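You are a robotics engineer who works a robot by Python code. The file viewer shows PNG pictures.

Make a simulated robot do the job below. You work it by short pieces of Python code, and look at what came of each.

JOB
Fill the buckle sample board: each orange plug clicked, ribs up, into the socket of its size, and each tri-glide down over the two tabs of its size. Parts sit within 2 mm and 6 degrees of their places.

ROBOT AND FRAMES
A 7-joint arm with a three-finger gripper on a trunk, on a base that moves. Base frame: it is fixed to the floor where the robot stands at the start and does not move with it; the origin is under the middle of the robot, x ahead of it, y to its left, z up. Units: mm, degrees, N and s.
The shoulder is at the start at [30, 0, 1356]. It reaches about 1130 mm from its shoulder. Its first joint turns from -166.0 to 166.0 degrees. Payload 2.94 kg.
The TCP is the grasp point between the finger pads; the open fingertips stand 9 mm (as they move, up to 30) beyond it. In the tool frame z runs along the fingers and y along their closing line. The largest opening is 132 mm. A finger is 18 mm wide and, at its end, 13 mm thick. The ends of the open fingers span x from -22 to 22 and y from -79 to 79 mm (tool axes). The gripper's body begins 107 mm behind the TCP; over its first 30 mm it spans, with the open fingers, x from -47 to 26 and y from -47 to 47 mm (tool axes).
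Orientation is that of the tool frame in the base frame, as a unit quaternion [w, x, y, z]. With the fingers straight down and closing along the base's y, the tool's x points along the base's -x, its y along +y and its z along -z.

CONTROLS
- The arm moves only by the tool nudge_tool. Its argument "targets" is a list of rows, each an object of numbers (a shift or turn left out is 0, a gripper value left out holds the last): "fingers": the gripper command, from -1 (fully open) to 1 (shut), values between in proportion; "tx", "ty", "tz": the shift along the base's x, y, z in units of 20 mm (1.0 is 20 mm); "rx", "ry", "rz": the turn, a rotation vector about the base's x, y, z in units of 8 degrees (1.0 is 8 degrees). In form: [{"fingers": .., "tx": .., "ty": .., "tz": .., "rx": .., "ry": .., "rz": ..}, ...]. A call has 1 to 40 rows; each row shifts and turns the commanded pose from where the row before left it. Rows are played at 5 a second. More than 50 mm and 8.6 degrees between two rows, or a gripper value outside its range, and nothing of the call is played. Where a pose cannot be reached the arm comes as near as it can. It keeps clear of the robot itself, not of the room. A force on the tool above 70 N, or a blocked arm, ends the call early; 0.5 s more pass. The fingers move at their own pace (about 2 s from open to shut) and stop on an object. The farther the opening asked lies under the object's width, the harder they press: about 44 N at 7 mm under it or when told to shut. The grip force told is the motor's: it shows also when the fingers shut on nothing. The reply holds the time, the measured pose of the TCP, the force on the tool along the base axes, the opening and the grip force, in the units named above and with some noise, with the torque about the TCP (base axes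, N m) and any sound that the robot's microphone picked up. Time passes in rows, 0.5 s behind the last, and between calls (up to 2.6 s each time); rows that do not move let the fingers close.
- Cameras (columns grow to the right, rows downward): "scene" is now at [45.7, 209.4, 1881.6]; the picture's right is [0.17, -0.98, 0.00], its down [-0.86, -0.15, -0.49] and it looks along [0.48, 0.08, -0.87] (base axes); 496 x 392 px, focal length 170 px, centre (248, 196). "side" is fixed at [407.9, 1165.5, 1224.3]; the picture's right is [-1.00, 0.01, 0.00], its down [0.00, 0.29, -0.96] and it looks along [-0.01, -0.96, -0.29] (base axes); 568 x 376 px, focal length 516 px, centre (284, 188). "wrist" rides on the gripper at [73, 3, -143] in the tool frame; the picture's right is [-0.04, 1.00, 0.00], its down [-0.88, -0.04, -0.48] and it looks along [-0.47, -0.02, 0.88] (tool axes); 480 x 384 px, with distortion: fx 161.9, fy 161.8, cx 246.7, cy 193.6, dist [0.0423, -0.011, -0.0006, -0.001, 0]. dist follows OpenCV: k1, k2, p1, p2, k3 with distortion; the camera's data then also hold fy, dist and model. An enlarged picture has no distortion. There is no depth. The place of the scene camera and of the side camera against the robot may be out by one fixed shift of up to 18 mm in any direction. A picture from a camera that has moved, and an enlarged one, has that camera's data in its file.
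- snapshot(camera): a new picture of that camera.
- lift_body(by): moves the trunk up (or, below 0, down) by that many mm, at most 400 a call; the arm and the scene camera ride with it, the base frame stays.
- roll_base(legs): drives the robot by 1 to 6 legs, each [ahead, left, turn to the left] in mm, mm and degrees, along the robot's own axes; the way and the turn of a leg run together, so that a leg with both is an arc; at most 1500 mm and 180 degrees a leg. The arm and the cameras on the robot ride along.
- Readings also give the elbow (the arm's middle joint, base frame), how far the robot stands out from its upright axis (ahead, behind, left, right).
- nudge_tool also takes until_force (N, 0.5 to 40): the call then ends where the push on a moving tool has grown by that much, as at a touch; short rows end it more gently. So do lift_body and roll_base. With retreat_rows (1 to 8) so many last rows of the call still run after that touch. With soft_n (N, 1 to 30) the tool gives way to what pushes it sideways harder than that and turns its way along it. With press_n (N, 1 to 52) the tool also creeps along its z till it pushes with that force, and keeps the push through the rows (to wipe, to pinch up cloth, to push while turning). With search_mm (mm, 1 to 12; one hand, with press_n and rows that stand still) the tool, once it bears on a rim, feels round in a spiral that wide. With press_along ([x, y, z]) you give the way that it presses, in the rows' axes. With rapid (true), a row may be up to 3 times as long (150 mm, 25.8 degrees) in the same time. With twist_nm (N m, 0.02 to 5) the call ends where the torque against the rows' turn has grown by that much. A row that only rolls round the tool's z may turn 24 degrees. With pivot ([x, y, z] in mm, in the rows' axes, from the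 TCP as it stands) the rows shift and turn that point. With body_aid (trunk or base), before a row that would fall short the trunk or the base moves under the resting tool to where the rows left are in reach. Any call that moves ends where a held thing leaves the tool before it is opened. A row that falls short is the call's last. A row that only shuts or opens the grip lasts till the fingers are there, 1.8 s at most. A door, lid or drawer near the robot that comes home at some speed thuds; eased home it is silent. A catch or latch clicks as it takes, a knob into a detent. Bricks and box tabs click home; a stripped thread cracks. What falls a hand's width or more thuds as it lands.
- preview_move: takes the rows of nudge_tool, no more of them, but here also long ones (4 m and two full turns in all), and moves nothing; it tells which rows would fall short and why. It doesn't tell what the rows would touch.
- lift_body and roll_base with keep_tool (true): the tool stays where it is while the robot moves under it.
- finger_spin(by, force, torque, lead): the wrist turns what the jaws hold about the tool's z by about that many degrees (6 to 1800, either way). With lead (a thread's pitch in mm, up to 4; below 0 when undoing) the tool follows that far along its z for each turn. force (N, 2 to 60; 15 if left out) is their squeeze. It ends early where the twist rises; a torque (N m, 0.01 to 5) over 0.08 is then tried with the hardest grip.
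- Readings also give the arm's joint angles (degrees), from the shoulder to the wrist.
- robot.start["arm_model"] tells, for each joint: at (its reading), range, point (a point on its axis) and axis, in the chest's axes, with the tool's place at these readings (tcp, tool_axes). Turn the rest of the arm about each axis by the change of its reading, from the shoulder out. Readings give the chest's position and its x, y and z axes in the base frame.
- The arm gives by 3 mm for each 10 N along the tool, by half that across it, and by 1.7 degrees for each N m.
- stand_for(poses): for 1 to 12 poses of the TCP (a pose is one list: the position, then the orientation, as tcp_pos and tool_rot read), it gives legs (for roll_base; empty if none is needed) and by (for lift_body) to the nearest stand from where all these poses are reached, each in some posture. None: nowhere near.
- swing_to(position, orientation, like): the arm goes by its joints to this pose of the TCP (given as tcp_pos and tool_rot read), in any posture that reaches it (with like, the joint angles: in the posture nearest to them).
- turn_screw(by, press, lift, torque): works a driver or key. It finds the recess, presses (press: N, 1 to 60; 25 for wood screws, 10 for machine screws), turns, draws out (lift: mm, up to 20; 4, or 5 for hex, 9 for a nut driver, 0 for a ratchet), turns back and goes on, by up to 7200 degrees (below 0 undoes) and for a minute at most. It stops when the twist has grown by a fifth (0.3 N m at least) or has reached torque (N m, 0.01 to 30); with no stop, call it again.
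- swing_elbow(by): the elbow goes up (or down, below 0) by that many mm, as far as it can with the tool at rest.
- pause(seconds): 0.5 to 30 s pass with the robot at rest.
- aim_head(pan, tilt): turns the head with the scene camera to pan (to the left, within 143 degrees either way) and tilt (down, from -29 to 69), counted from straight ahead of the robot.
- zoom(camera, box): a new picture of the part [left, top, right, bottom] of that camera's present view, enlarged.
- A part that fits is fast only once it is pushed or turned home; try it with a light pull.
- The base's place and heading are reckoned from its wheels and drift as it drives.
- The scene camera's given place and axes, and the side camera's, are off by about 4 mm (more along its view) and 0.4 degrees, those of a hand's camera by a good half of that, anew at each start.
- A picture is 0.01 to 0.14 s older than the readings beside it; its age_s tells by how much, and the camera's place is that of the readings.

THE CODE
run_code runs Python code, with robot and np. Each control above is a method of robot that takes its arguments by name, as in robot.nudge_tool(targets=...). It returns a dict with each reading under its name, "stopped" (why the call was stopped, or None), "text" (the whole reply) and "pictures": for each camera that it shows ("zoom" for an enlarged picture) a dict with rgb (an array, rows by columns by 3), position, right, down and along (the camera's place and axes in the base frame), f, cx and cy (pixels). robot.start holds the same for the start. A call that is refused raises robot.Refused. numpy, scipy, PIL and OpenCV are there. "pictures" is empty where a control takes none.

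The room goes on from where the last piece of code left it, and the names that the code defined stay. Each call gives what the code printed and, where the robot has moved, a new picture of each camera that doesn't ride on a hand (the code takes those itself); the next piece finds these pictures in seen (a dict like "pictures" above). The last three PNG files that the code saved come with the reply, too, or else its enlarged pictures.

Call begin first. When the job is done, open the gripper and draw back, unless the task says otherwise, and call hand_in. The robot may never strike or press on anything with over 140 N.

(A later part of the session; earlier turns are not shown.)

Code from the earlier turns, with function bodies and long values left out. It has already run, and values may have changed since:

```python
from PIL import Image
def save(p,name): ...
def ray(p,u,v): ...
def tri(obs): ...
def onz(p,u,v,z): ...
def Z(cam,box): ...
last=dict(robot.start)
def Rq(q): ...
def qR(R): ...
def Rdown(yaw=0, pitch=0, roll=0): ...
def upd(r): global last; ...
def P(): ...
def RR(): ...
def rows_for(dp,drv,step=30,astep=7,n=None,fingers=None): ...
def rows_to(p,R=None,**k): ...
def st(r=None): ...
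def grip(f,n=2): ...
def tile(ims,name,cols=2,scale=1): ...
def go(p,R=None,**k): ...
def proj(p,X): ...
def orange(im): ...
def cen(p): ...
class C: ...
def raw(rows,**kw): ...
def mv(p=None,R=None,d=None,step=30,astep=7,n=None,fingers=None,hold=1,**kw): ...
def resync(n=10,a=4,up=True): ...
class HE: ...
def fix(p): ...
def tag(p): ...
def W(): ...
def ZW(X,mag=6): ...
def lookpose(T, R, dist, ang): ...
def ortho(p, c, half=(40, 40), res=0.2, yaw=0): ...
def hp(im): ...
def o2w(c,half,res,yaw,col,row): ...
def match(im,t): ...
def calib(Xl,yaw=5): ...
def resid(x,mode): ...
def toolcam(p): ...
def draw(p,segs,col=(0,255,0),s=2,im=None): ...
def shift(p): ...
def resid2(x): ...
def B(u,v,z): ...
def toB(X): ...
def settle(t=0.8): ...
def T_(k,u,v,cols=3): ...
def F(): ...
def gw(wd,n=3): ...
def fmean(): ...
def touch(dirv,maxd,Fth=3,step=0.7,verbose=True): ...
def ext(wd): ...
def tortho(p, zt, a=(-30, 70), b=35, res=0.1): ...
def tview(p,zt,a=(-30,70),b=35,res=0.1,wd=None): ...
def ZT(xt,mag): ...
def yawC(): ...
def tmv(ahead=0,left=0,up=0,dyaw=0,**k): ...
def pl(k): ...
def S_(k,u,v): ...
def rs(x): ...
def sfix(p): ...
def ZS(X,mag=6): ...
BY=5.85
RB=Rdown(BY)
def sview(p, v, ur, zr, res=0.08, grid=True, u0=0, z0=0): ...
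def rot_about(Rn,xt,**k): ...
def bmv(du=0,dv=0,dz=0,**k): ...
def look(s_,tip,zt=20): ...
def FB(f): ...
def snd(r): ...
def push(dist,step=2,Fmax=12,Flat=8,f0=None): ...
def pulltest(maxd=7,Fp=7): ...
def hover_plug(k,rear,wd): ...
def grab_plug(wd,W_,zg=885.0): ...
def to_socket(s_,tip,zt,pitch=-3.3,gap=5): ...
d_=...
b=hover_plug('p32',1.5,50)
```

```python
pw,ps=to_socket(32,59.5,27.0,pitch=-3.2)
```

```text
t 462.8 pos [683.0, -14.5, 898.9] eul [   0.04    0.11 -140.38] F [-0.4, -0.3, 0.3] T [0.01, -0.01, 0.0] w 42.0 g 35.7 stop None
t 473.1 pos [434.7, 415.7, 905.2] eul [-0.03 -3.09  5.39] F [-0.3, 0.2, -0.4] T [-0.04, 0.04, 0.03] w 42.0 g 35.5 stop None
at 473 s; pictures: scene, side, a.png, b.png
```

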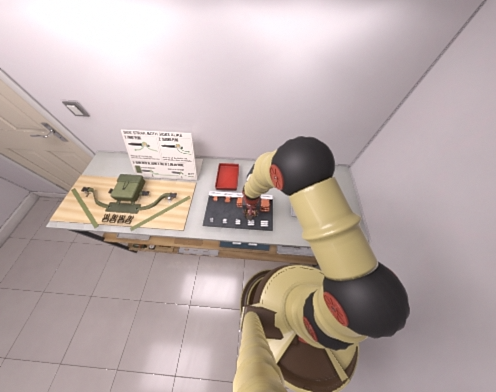

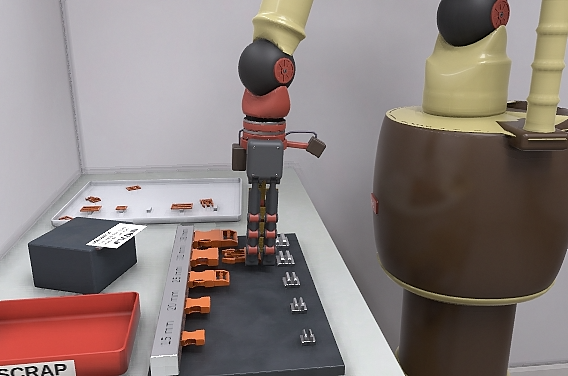

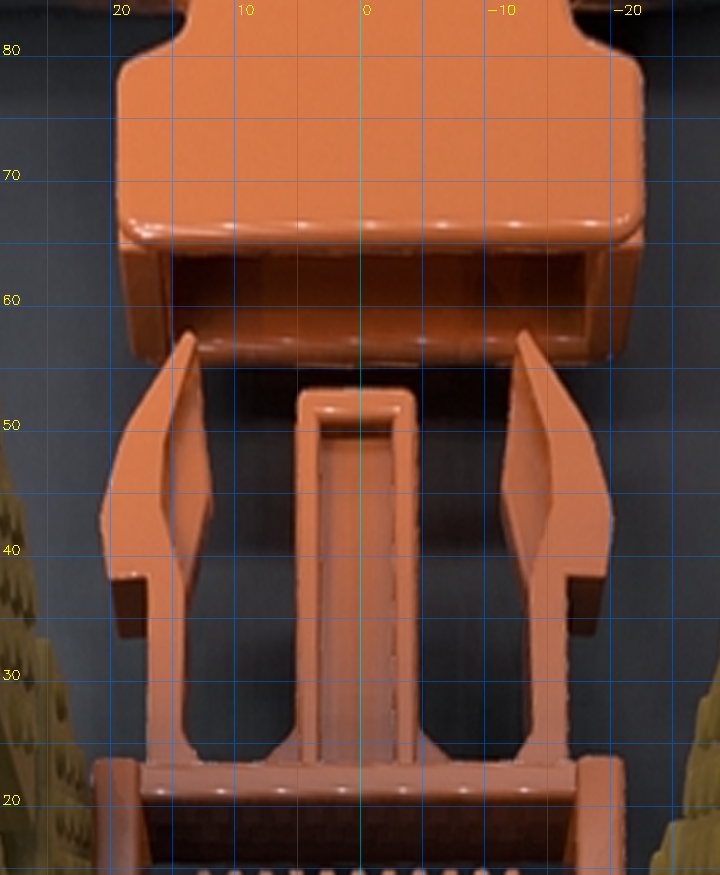

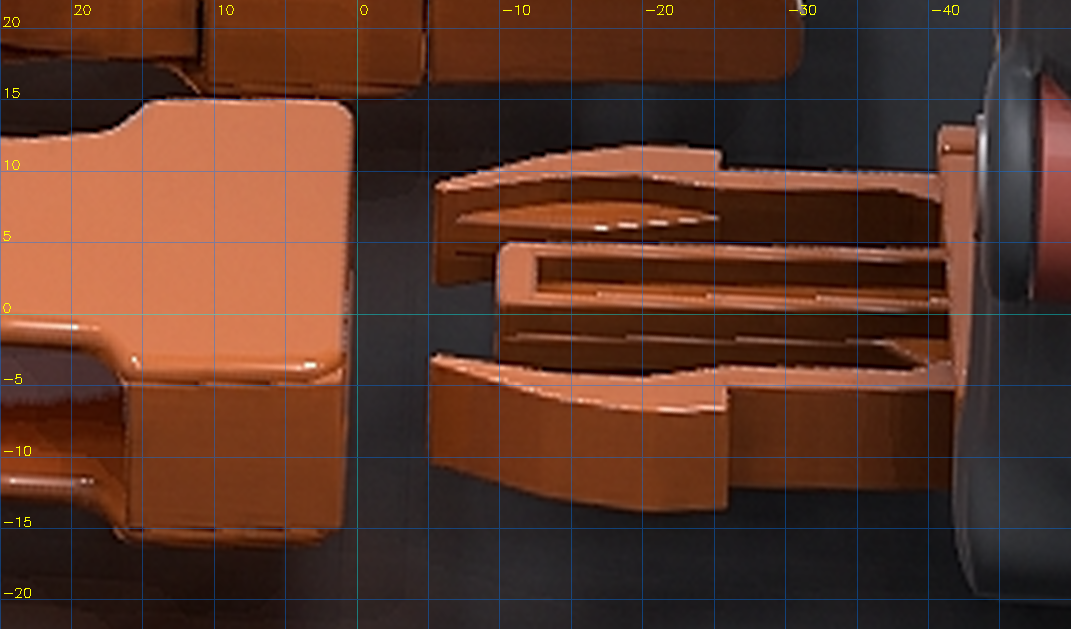

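```python
rot_about(Rdown(BY,-2.7),[-55,0,27],astep=1); bmv(dv=-1.9,du=3,dz=-0.3); settle(1); st()
pw,ps=look(32,58,22)
```

```text
t 475.0 pos [439.3, 413.5, 907.5] eul [-0.01 -2.64  5.39] F [0.5, -0.3, -0.2] T [0.02, 0.0, 0.0] w 42.0 g 35.5 stop None
at 475 s; pictures: scene, side, a.png, b.png
```

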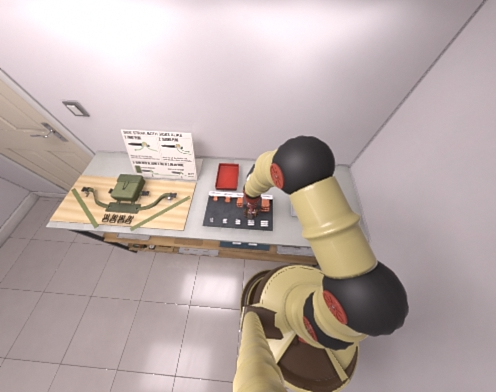

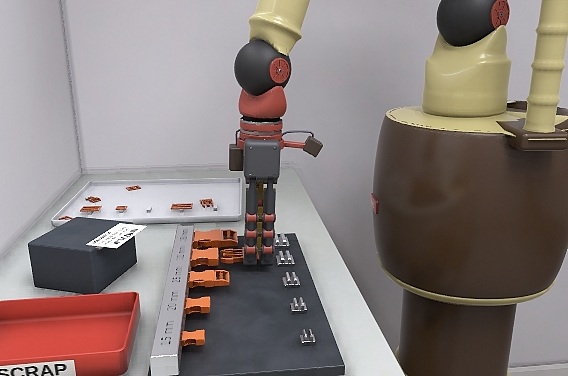

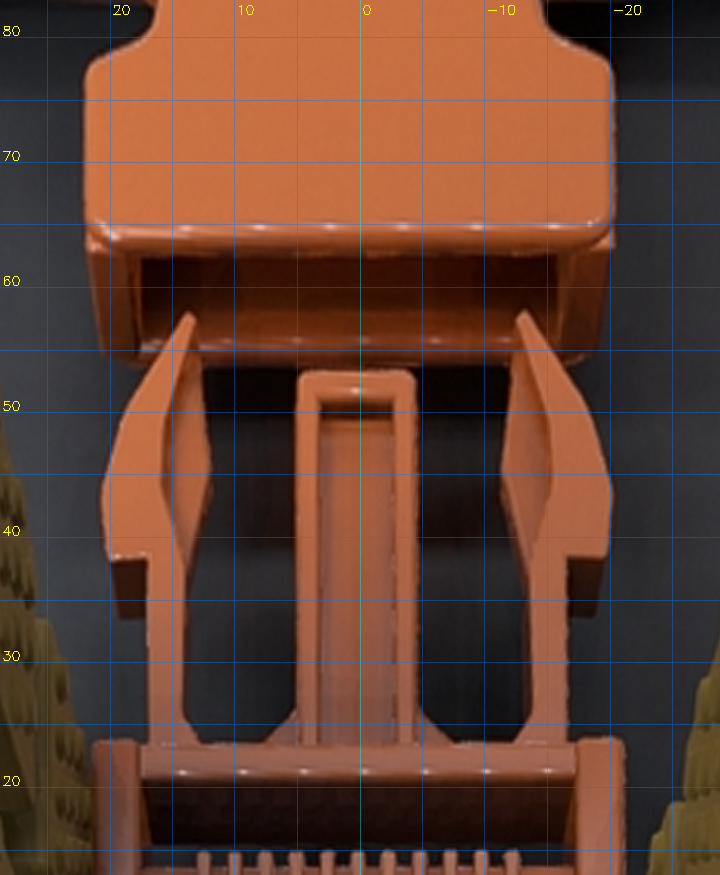

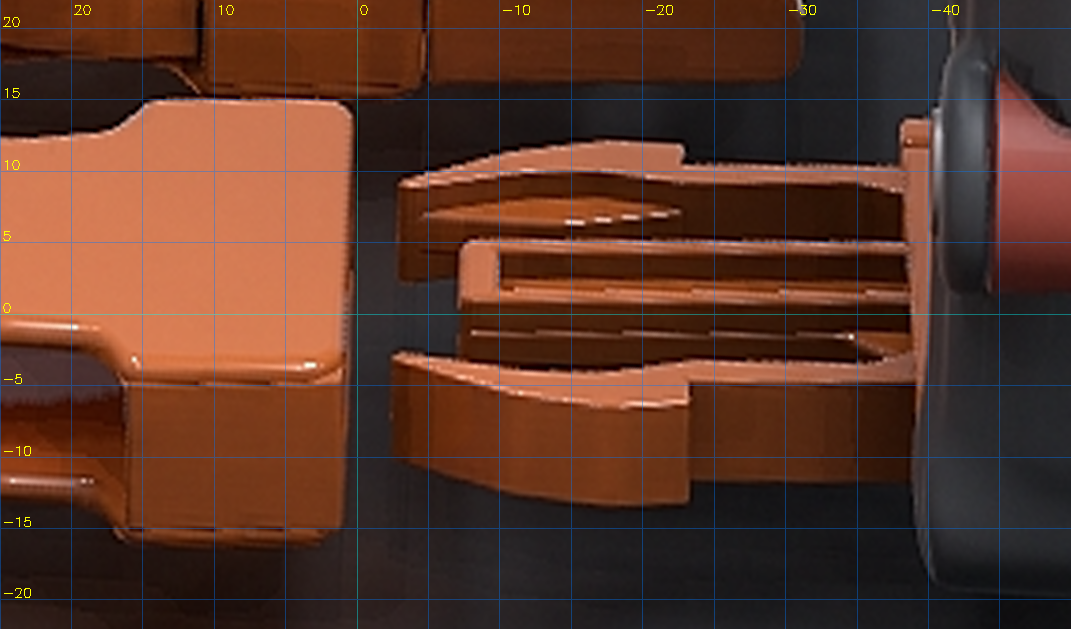

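```python
bmv(dv=0.5,dz=0.2)
d_=push(10,Fmax=6,Flat=5)
if d_>=10: d_=push(26,Fmax=16)
if d_>=26: push(9,step=1,Fmax=14)
pw,ps=look(32,44,22)
```

```text
2.0 cmd [-118.34   -4.15  907.33] read [-118.85   -3.2   907.  ] F [-0.05 -0.5  -0.7 ] T [ 0.01 -0.    0.  ] w 42.0 []
4.0 cmd [-116.34   -4.15  907.33] read [-115.85   -2.4   905.9 ] F [-0.36 -0.57 -0.2 ] T [-0.01  0.    0.02] w 42.0 []
6.0 cmd [-114.34   -4.15  907.33] read [-114.7    -3.93  908.  ] F [-0.37  0.34 -1.1 ] T [ 0.01 -0.01  0.02] w 42.0 []
8.0 cmd [-112.34   -4.15  907.33] read [-111.96   -2.7   908.  ] F [-0.76  0.48  0.1 ] T [-0.01  0.    0.  ] w 42.0 []
10.0 cmd [-110.34   -4.15  907.33] read [-111.2    -3.18  907.6 ] F [ 0.06 -0.41  0.2 ] T [-0.01 -0.01 -0.01] w 42.0 []
2.0 cmd [-108.34   -4.15  907.33] read [-108.53   -2.55  907.5 ] F [-2.88 -1.61 -0.3 ] T [-0.03  0.05 -0.01] w 42.0 []
4.0 cmd [-106.34   -4.15  907.33] read [-107.36   -2.97  907.5 ] F [-2.1 -1.9  0.7] T [ 0.02  0.05 -0.01] w 42.0 []
6.0 cmd [-104.34   -4.15  907.33] read [-105.47   -2.16  907.1 ] F [-3.38 -0.66  0.1 ] T [-0.02  0.04  0.  ] w 42.0 []
8.0 cmd [-102.34   -4.15  907.33] read [-104.07   -2.2   907.6 ] F [-5.43 -1.96  1.4 ] T [-0.02  0.11  0.  ] w 42.0 []
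10.0 cmd [-100.34   -4.15  907.33] read [-102.41   -2.68  906.7 ] F [-8.53  0.17  1.7 ] T [ 0.06  0.1  -0.02] w 42.0 []
12.0 cmd [-98.34  -4.15 907.33] read [-97.94  -3.23 906.8 ] F [-5.12  2.03  2.3 ] T [0.03 0.04 0.05] w 42.0 []
14.0 cmd [-96.34  -4.15 907.33] read [-97.39  -2.79 906.8 ] F [-4.36  1.55  0.3 ] T [-0.01  0.05 -0.02] w 42.0 []
16.0 cmd [-94.34  -4.15 907.33] read [-95.85  -3.45 906.5 ] F [-4.92  0.1   2.3 ] T [-0.    0.06  0.02] w 42.0 []
18.0 cmd [-92.34  -4.15 907.33] read [-94.02  -2.23 907.5 ] F [-5.53 -0.04  1.5 ] T [-0.01  0.06 -0.03] w 42.0 []
20.0 cmd [-90.34  -4.15 907.33] read [-91.87  -2.85 906.  ] F [-5.01 -0.79  0.7 ] T [-0.04  0.12 -0.08] w 42.0 []
22.0 cmd [-88.34  -4.15 907.33] read [-91.29  -3.11 906.7 ] F [-4.41  0.15  1.2 ] T [0.02 0.08 0.04] w 42.0 []
24.0 cmd [-86.34  -4.15 907.33] read [-88.95  -2.85 907.3 ] F [-4.07  1.52  0.5 ] T [0.05 0.08 0.02] w 42.0 []
26.0 cmd [-84.34  -4.15 907.33] read [-87.31  -2.51 905.9 ] F [-5.68  0.48  1.1 ] T [ 0.    0.11 -0.04] w 42.0 []
1.0 cmd [-83.34  -4.15 907.33] read [-86.29  -3.32 906.9 ] F [-5.27  1.55  1.1 ] T [0.02 0.05 0.02] w 42.0 []
2.0 cmd [-82.34  -4.15 907.33] read [-85.18  -2.33 905.3 ] F [-4.82 -0.91  0.1 ] T [-0.05  0.04 -0.03] w 42.0 []
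3.0 cmd [-81.34  -4.15 907.33] read [-83.71  -3.69 907.1 ] F [-4.87  1.5   2.1 ] T [0.03 0.07 0.04] w 42.0 []
4.0 cmd [-80.34  -4.15 907.33] read [-81.09  -3.65 908.1 ] F [-3.39 -1.66  2.7 ] T [-0.05  0.1   0.04] w 42.0 ['heard: snap']
at 491 s; pictures: scene, side, a.png, b.png
```

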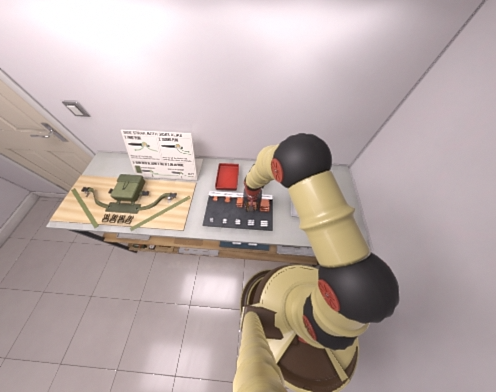

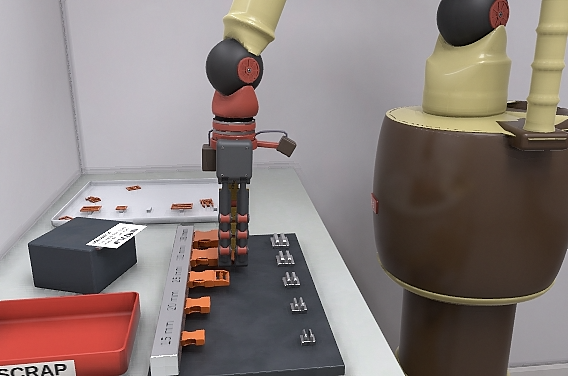

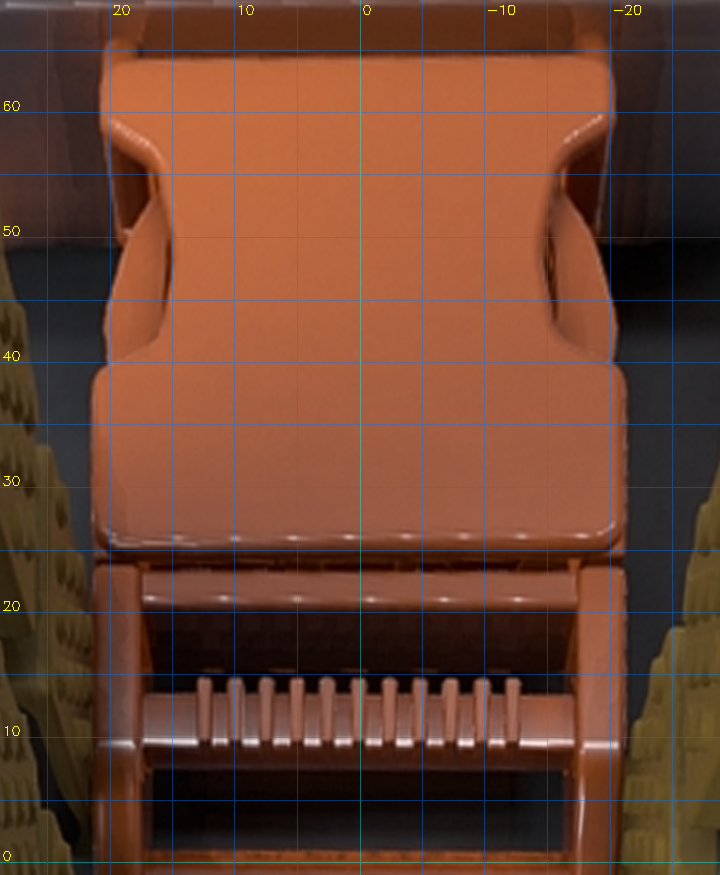

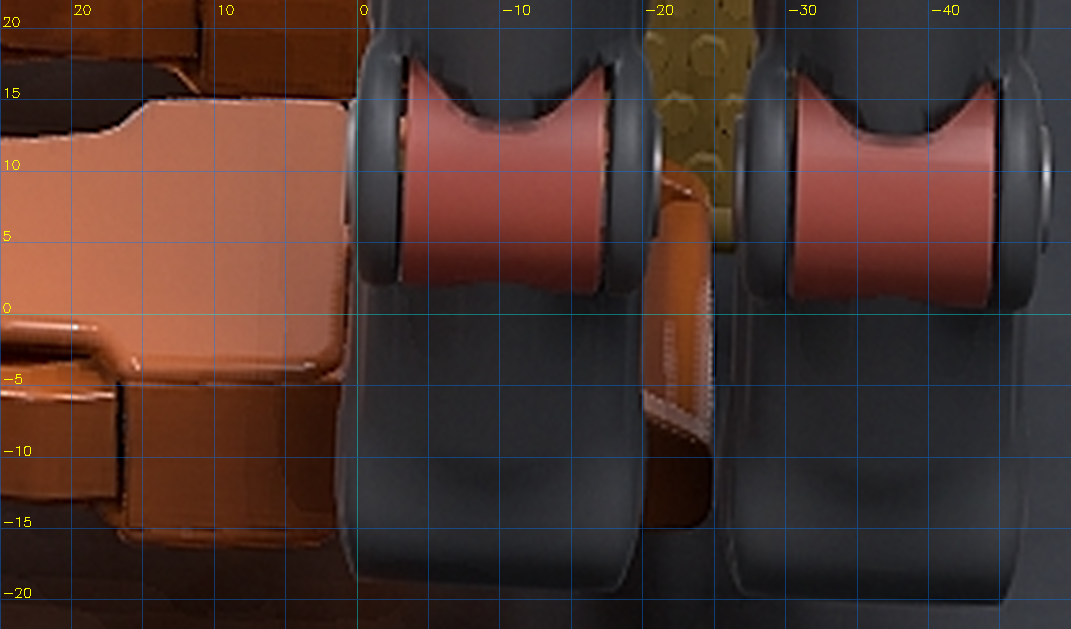

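```python
pulltest()
gw(50,3); mv(d=(0,0,45),step=12); mv(R=RB); resync(10)
b=hover_plug('p20',-2,34)
Image.fromarray(b).save('b.png'); print(last['joint angles'])
```

```text
pull 1 [-2.86 -1.42  0.8 ] [-81.09  -3.65 908.1 ]
pull 2 [ 0.59 -4.08 -1.4 ] [-81.09  -3.65 908.1 ]
pull 3 [ 4.04 -3.73  1.2 ] [-81.2   -3.74 908.  ]
pull 4 [ 5.79 -3.31 -0.8 ] [-81.3   -3.73 908.  ]
pull 5 [ 8.86 -4.73  0.  ] [-81.4   -3.72 908.  ]
rest [-0.92 -3.12  1.5 ]
resync [-0.37  0.9  -0.79] [0.62 0.78 0.63] [ 0.3   0.33 -0.23] [0.09 0.07 0.07]
t 513.6 pos [569.0, 60.4, 904.0] eul [  0.09   0.07 106.42] F [0.1, 0.5, 0.2] T [0.0, 0.02, 0.0] w 34.1 g 0.1 stop None
[9.3, 23.5, 40.3, 88.2, -0.1, 27.6, -115.8]
at 514 s; pictures: scene, side, b.png
```

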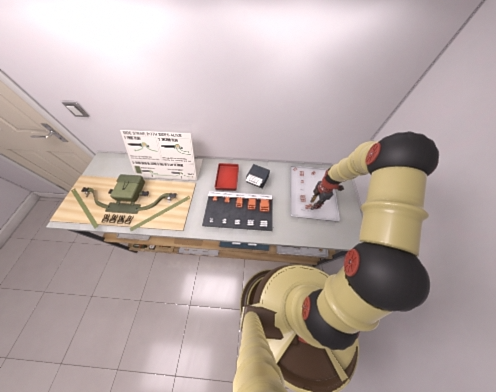

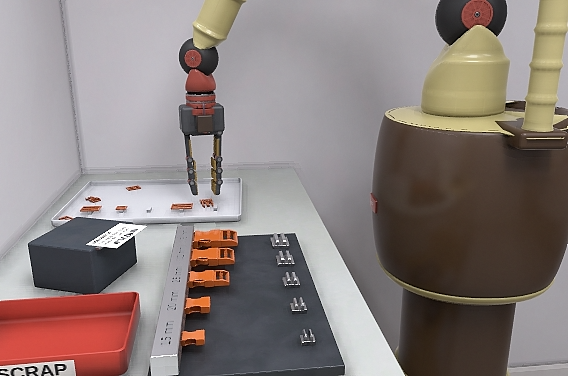

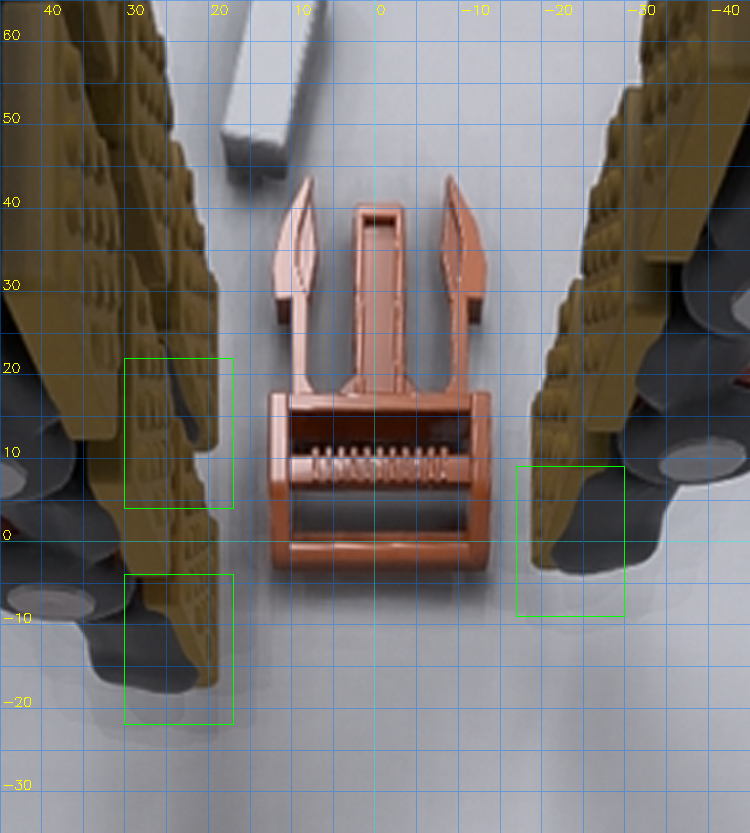

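```python
def down_look(wd,zg,zplane=860,a=(-25,55),b=30,mag=4.5):
    mv([C.p[0],C.p[1],zg+4],step=6); L=touch((0,0,-1),4,1.8,verbose=False); print(L[-1]); settle()
    p=ZT([-(a[0]+a[1])/2,0,25],mag); st(); im=tview(p,C.p[2]-zplane,a,b,0.1,wd); Image.fromarray(im).save('a.png'); return im
tmv(ahead=-5,left=-0.6)
im=down_look(34,884.8)
```

```text
(array([570.67,  53.8 , 884.8 ]), array([570.5,  55.3, 883.9]), array([ 0.4, -0.9,  0. ]))
t 522.1 pos [570.5, 55.3, 883.9] eul [  0.09   0.07 106.42] F [-0.6, 0.2, -0.1] T [-0.02, 0.03, 0.0] w 34.1 g 0.0 stop None
at 522 s; pictures: scene, side, a.png
```

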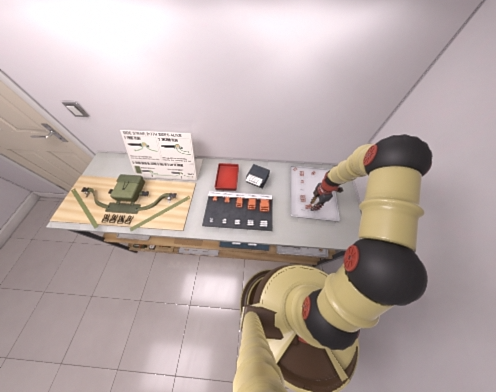

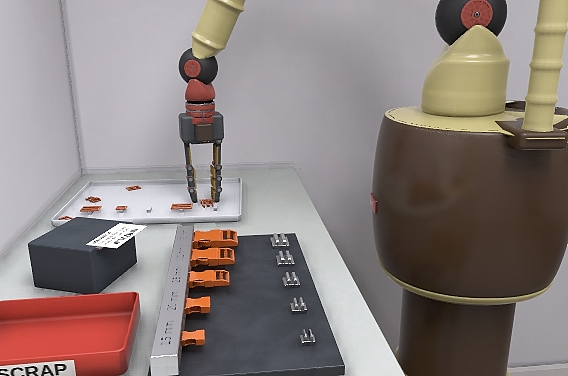

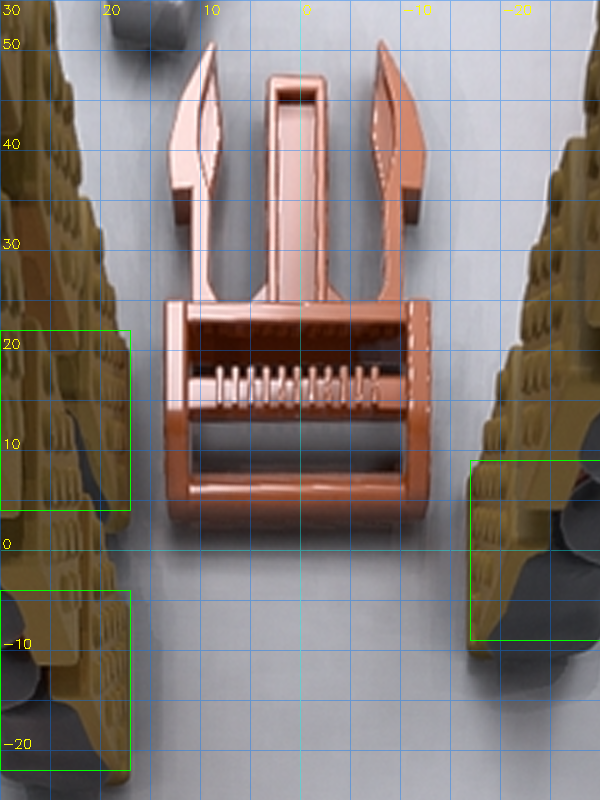

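```python
def close_look(W_,zplane=860,a=(-25,55),b=30,mag=4.5):
    p=ZT([-(a[0]+a[1])/2,0,25],mag); i1=tview(p,C.p[2]-zplane,a,b,0.1)
    gw(max(W_-9,0),5); st(); p=ZT([-(a[0]+a[1])/2,0,25],mag); i2=tview(p,C.p[2]-zplane,a,b,0.1); tile([i1,i2],'c.png',2)
tmv(ahead=1.5,left=0.2); settle()
close_look(26)
```

```text
t 525.8 pos [569.2, 55.9, 884.1] eul [  0.16  -0.02 106.42] F [0.5, 0.6, 1.1] T [0.07, -0.05, 0.03] w 26.4 g 37.1 stop None
at 526 s; pictures: scene, side, c.png
```

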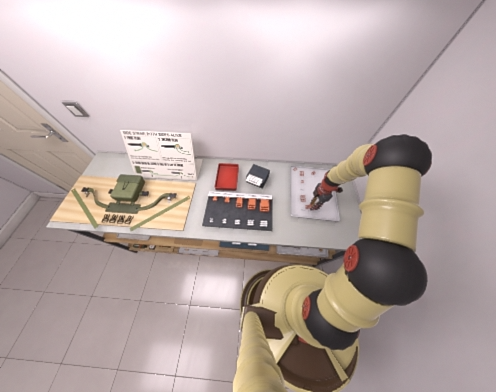

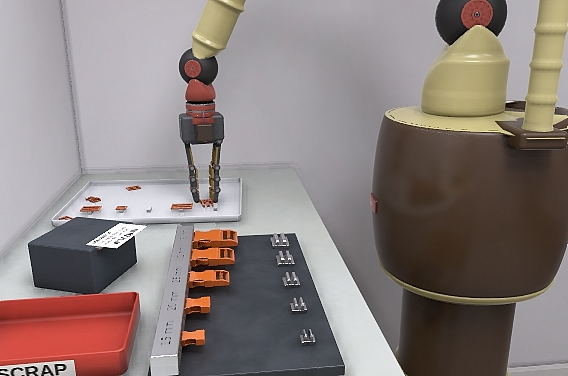

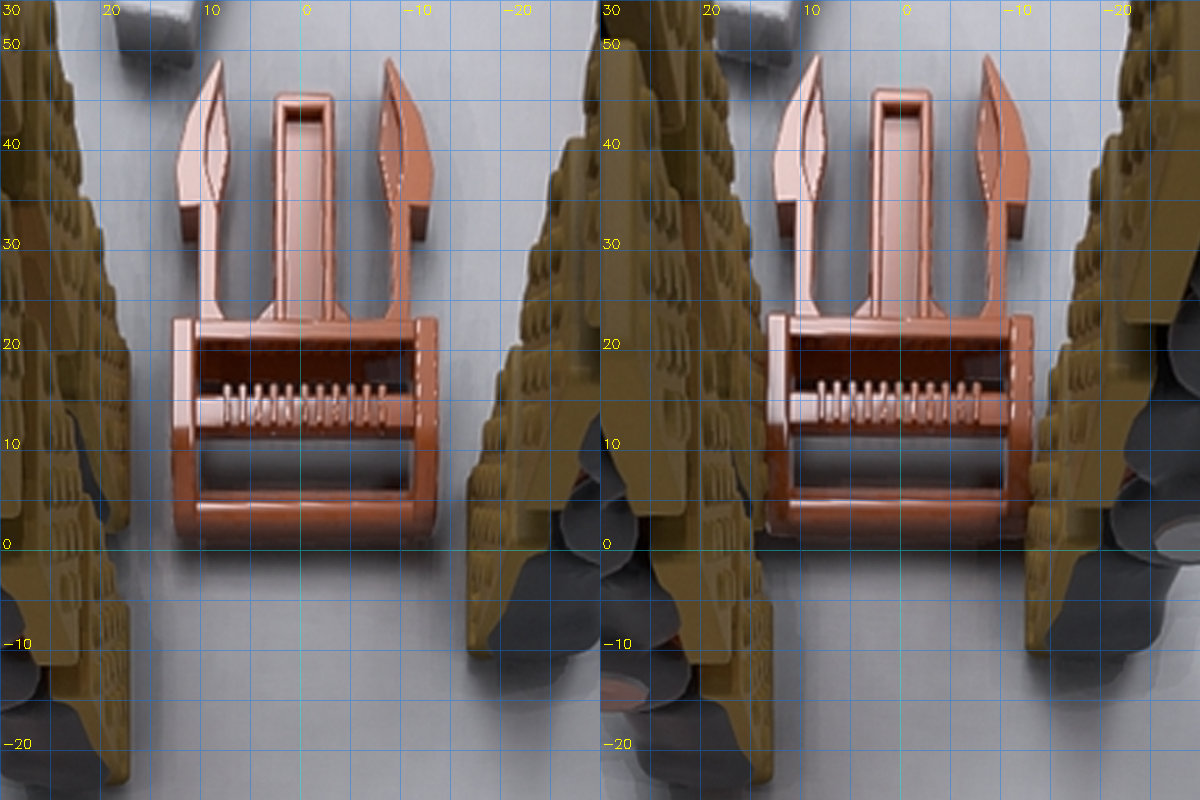

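```python
pw,ps=to_socket(20,49,27.4,pitch=-2.9)
```

```text
t 526.7 pos [569.2, 56.1, 898.3] eul [  0.09   0.07 106.42] F [0.0, -0.7, -0.1] T [-0.02, 0.03, 0.01] w 26.4 g 37.4 stop None
t 536.4 pos [441.0, 567.0, 907.4] eul [-0.26 -2.86  5.86] F [1.0, 0.6, 0.2] T [0.0, -0.02, 0.01] w 26.4 g 37.0 stop None
at 536 s; pictures: scene, side, a.png, b.png
```

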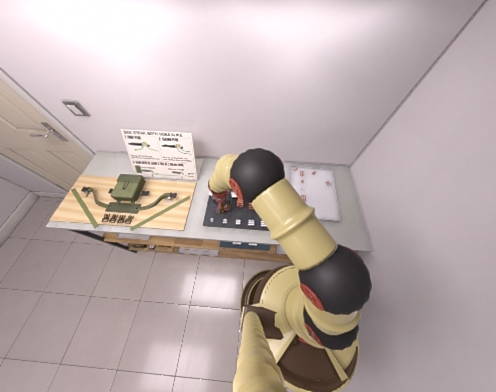

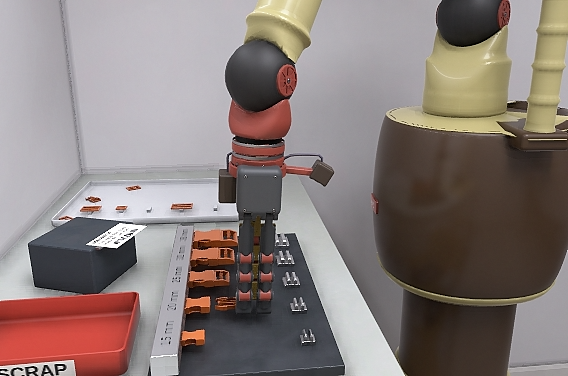

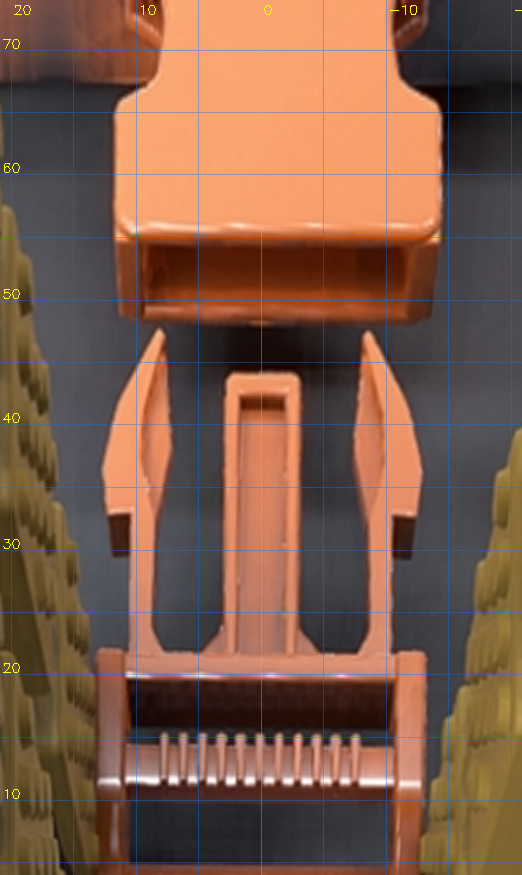

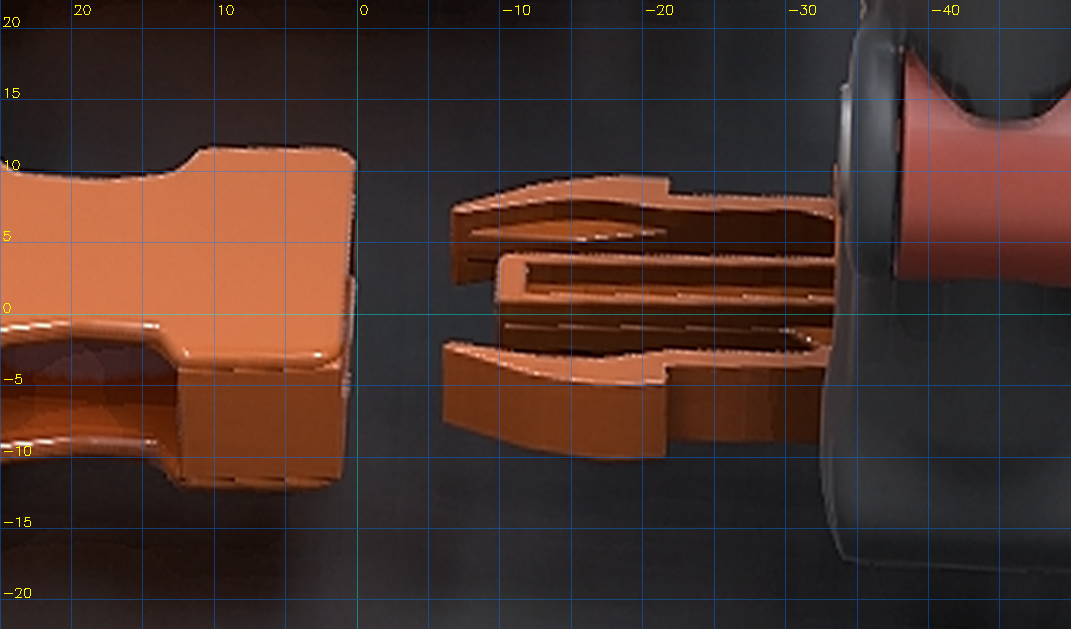

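```python
rot_about(Rdown(BY,-2.3),[-45,0,27],astep=1); bmv(dv=-1.1,du=4.5,dz=-0.7); settle(1); st()
pw,ps=look(20,48,23)
```

```text
t 538.6 pos [445.9, 566.3, 906.9] eul [ 0.11 -2.3   5.96] F [-0.1, 0.2, -0.6] T [0.05, -0.04, 0.03] w 26.4 g 36.9 stop None
at 539 s; pictures: scene, side, a.png, b.png
```

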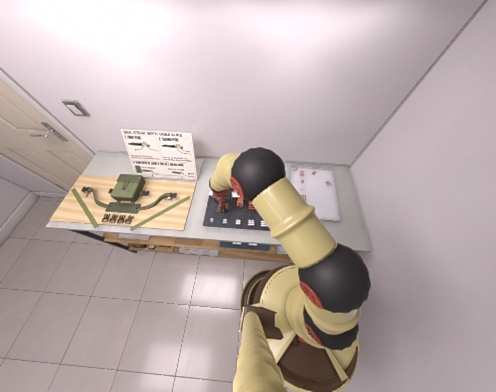

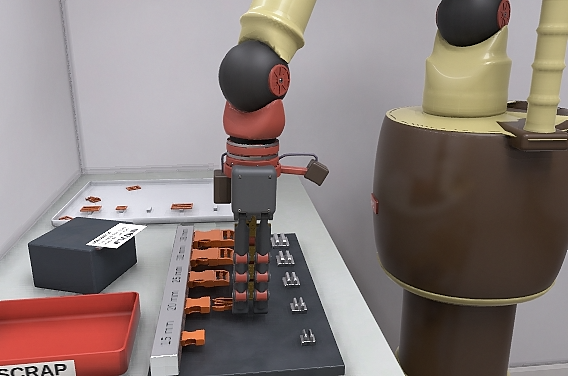

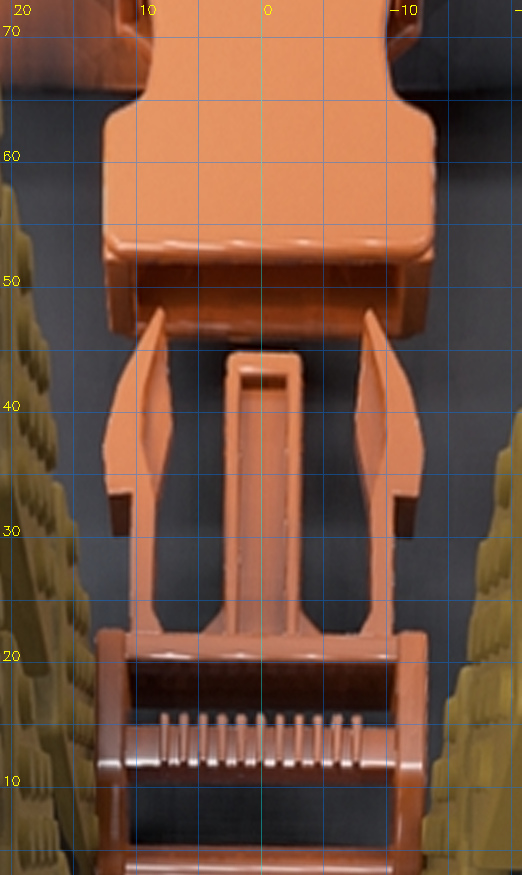

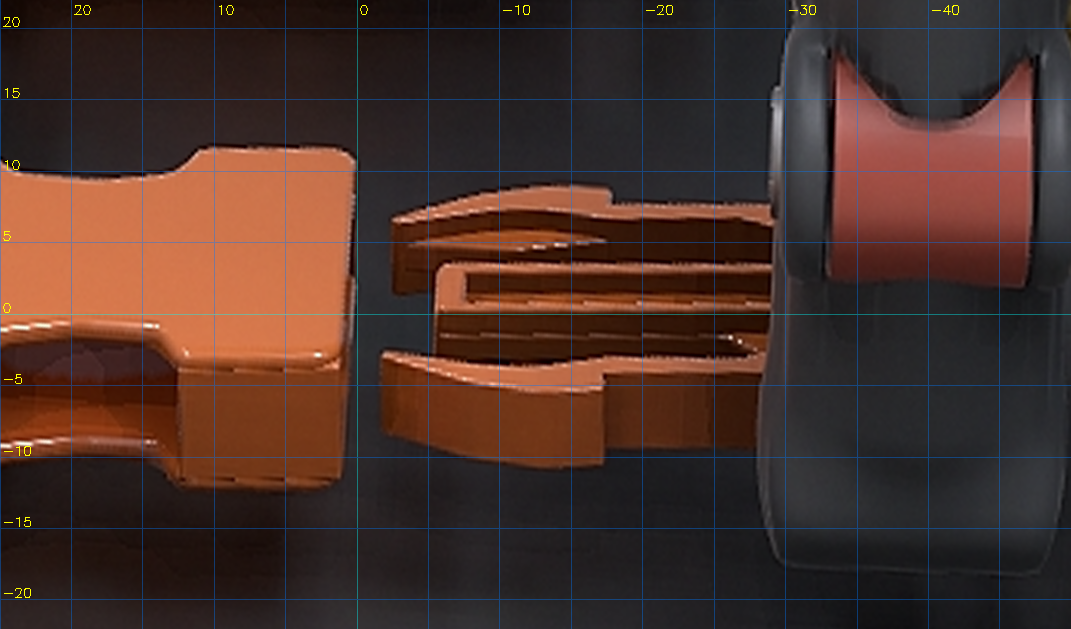

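```python
bmv(dv=-0.4,dz=0.2)
d_=push(7.5,step=1.5,Fmax=4,Flat=4)
if d_>=7.5: d_=push(18,step=1.5,Fmax=12)
if d_>=18: push(9,step=1,Fmax=11)
pw,ps=look(20,42,23)
```

```text
1.5 cmd [-96.48 145.62 908.17] read [-97.51 147.11 907.7 ] F [ 0.17 -0.32  0.2 ] T [-0.   -0.01 -0.02] w 26.4 []
3.0 cmd [-94.98 145.62 908.17] read [-95.51 146.1  907.6 ] F [0.93 0.21 0.4 ] T [ 0.01 -0.    0.  ] w 26.4 []
4.5 cmd [-93.48 145.62 908.17] read [-94.28 146.27 907.  ] F [ 0.75  0.43 -0.5 ] T [-0.02 -0.01 -0.01] w 26.4 []
6.0 cmd [-91.98 145.62 908.17] read [-93.1  147.05 908.1 ] F [-0.27 -0.68  0.9 ] T [ 0.01 -0.   -0.01] w 26.4 []
7.5 cmd [-90.48 145.62 908.17] read [-92.29 147.07 907.9 ] F [1.23 0.28 0.1 ] T [0.03 0.01 0.  ] w 26.4 []
1.5 cmd [-88.98 145.62 908.17] read [-90.65 146.4  908.3 ] F [ 0.37  0.67 -0.5 ] T [ 0.01 -0.01  0.05] w 26.4 []
3.0 cmd [-87.48 145.62 908.17] read [-88.22 146.56 908.7 ] F [-1.7   0.07 -0.3 ] T [0.01 0.01 0.03] w 26.4 []
4.5 cmd [-85.98 145.62 908.17] read [-88.13 146.45 907.2 ] F [-1.2   1.03  0.  ] T [0.   0.03 0.03] w 26.4 []
6.0 cmd [-84.48 145.62 908.17] read [-87.86 147.12 908.6 ] F [-3.32 -0.06 -0.2 ] T [-0.    0.05  0.02] w 26.4 []
7.5 cmd [-82.98 145.62 908.17] read [-85.22 146.45 906.9 ] F [-5.12  1.03  0.5 ] T [-0.    0.08  0.  ] w 26.4 []
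9.0 cmd [-81.48 145.62 908.17] read [-82.33 147.16 907.7 ] F [-3.16  0.53  0.8 ] T [0.02 0.01 0.03] w 26.4 []
10.5 cmd [-79.98 145.62 908.17] read [-80.93 147.11 906.4 ] F [-3.36  0.55 -0.9 ] T [0.03 0.07 0.  ] w 26.4 []
12.0 cmd [-78.48 145.62 908.17] read [-79.65 145.88 907.8 ] F [-3.44 -0.25 -0.2 ] T [ 0.03  0.08 -0.01] w 26.4 []
13.5 cmd [-76.98 145.62 908.17] read [-77.57 147.47 907.1 ] F [-2.45 -0.35 -0.6 ] T [-0.02  0.06  0.01] w 26.4 []
15.0 cmd [-75.48 145.62 908.17] read [-76.91 147.1  907.4 ] F [-3.16 -0.38  0.1 ] T [-0.02  0.09  0.04] w 26.4 []
16.5 cmd [-73.98 145.62 908.17] read [-74.06 148.42 907.8 ] F [-2.19  0.22 -0.2 ] T [0.   0.03 0.  ] w 26.4 []
18.0 cmd [-72.48 145.62 908.17] read [-72.89 147.1  907.1 ] F [-1.41 -0.06 -0.5 ] T [ 0.02  0.09 -0.01] w 26.4 []
1.0 cmd [-71.48 145.62 908.17] read [-71.37 146.24 909.  ] F [-2.67  0.47 -0.4 ] T [-0.    0.08  0.  ] w 26.4 []
2.0 cmd [-70.48 145.62 908.17] read [-70.24 146.42 907.8 ] F [-3.02 -1.    0.3 ] T [-0.02  0.09 -0.06] w 26.4 []
3.0 cmd [-69.48 145.62 908.17] read [-69.57 147.06 907.9 ] F [-0.44 -1.36 -0.8 ] T [-0.03 -0.01  0.  ] w 26.4 ['heard: snap']
at 553 s; pictures: scene, side, a.png, b.png
```

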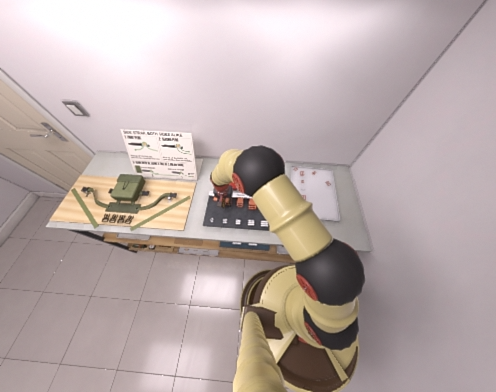

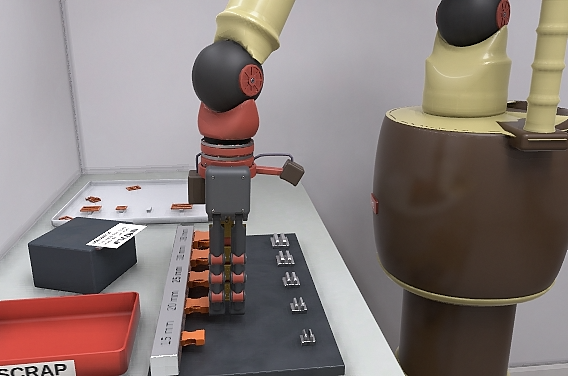

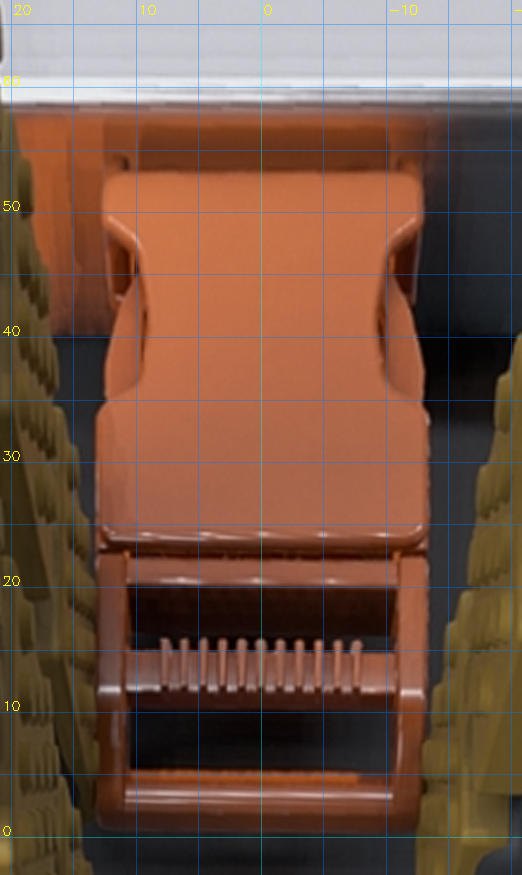

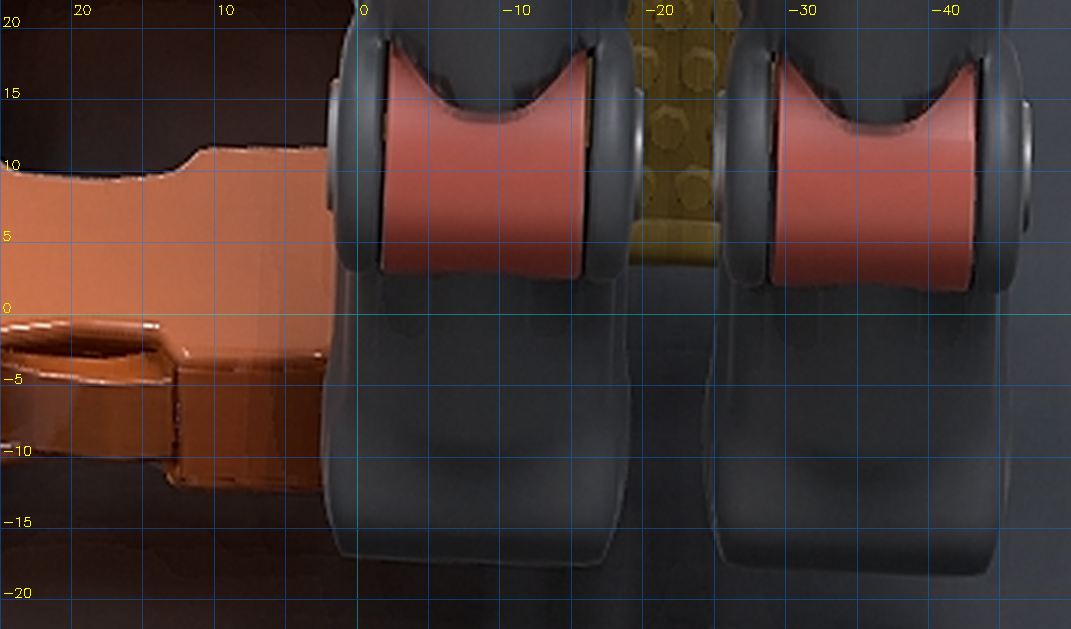

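```python
pulltest(Fp=5)
gw(36,3); mv(d=(0,0,45),step=12); mv(R=RB); resync(10)
mv([560,300,970])
b=hover_plug('p15',-1,28)
Image.fromarray(b).save('b.png'); print(last['joint angles'])
```

```text
pull 1 [ 4.75 -2.7  -0.8 ] [-69.68 146.97 907.9 ]
pull 2 [ 5.11 -3.14 -1.1 ] [-69.68 146.97 907.9 ]
rest [ 3.17 -3.44 -1.4 ]
resync [-0.76  1.92 -0.45] [0.82 0.81 0.81] [-0.25  0.02  0.09] [0.04 0.05 0.07]
t 577.0 pos [809.8, 63.0, 903.6] eul [ -0.11   0.32 -39.01] F [0.0, -0.4, 0.4] T [0.02, -0.02, -0.03] w 28.3 g 0.1 stop None
[6.4, 57.7, 19.7, 47.8, 0.1, 54.7, 32.5]
at 577 s; pictures: scene, side, b.png
```

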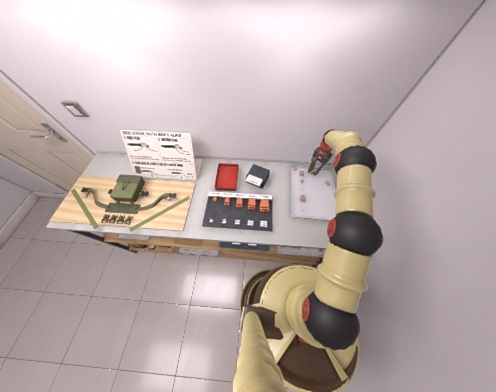

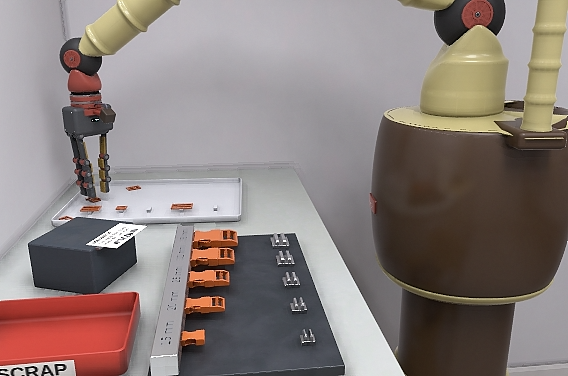

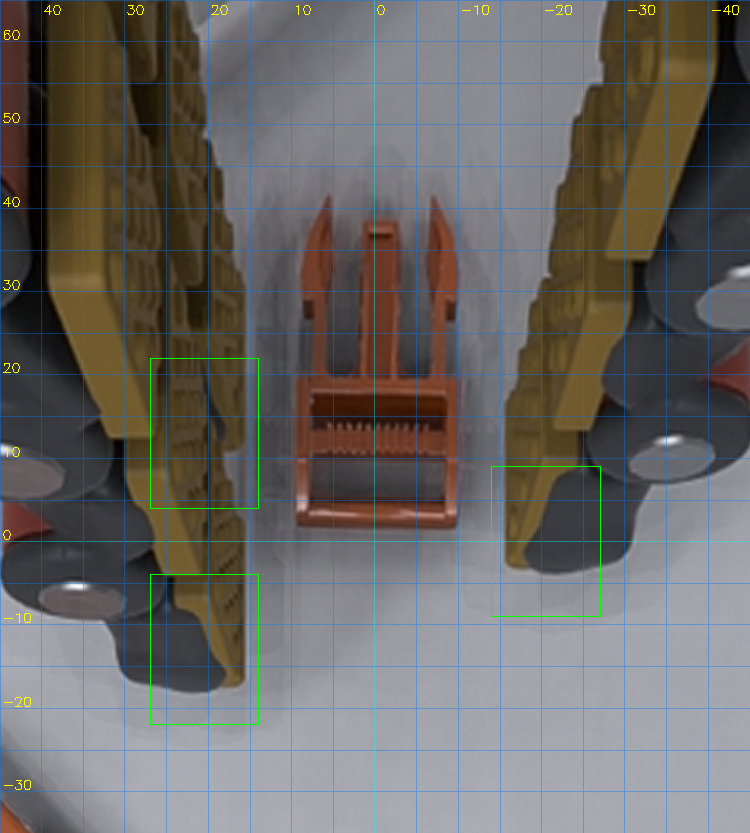

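```python
tmv(ahead=0.3,left=-0.3,dyaw=-0.8)
im=down_look(28,884.4,a=(-25,50),b=26,mag=5)
```

```text
(array([810.45,  60.22, 884.4 ]), array([811. ,  60.7, 883.6]), array([ 0.1, -0.8,  0.1]))
t 585.3 pos [811.0, 60.7, 883.7] eul [ -0.04   0.11 -39.77] F [0.8, 0.2, 0.0] T [-0.01, -0.01, -0.03] w 28.3 g 0.1 stop None
at 585 s; pictures: scene, side, a.png
```

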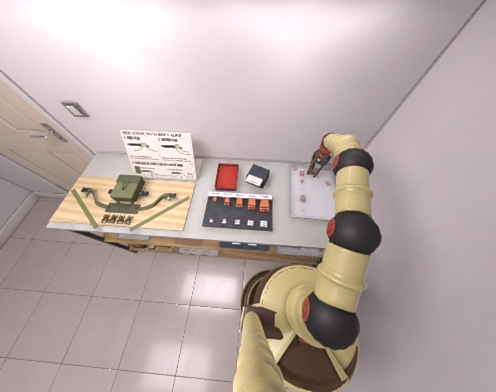

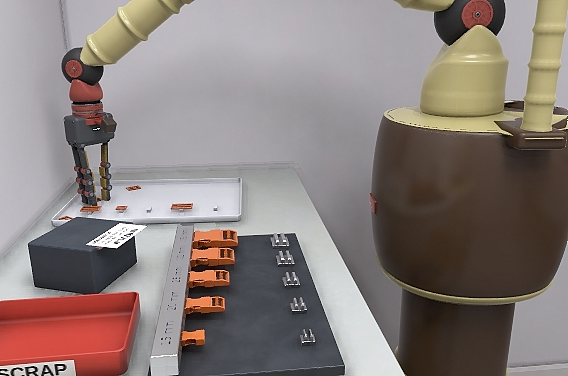

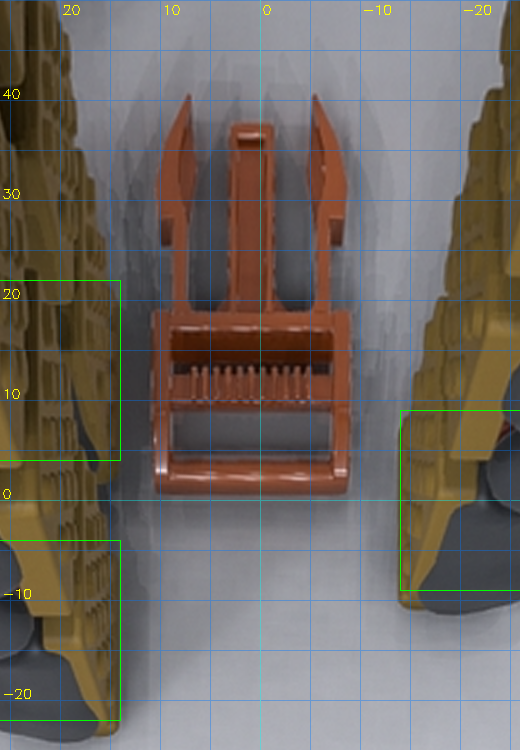

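```python
tmv(left=0.7,ahead=-0.3,up=-0.4); settle(); st()
close_look(19.3,a=(-25,50),b=26,mag=5)
```

```text
t 586.6 pos [811.3, 61.5, 884.5] eul [ -0.04   0.11 -39.77] F [-0.1, 0.3, -0.7] T [0.03, 0.02, -0.03] w 28.3 g 0.0 stop None
t 588.8 pos [811.8, 61.5, 884.6] eul [ -0.08   0.22 -39.77] F [-0.4, -0.1, 0.7] T [-0.01, 0.01, 0.02] w 19.9 g 37.2 stop None
at 589 s; pictures: scene, side, c.png
```

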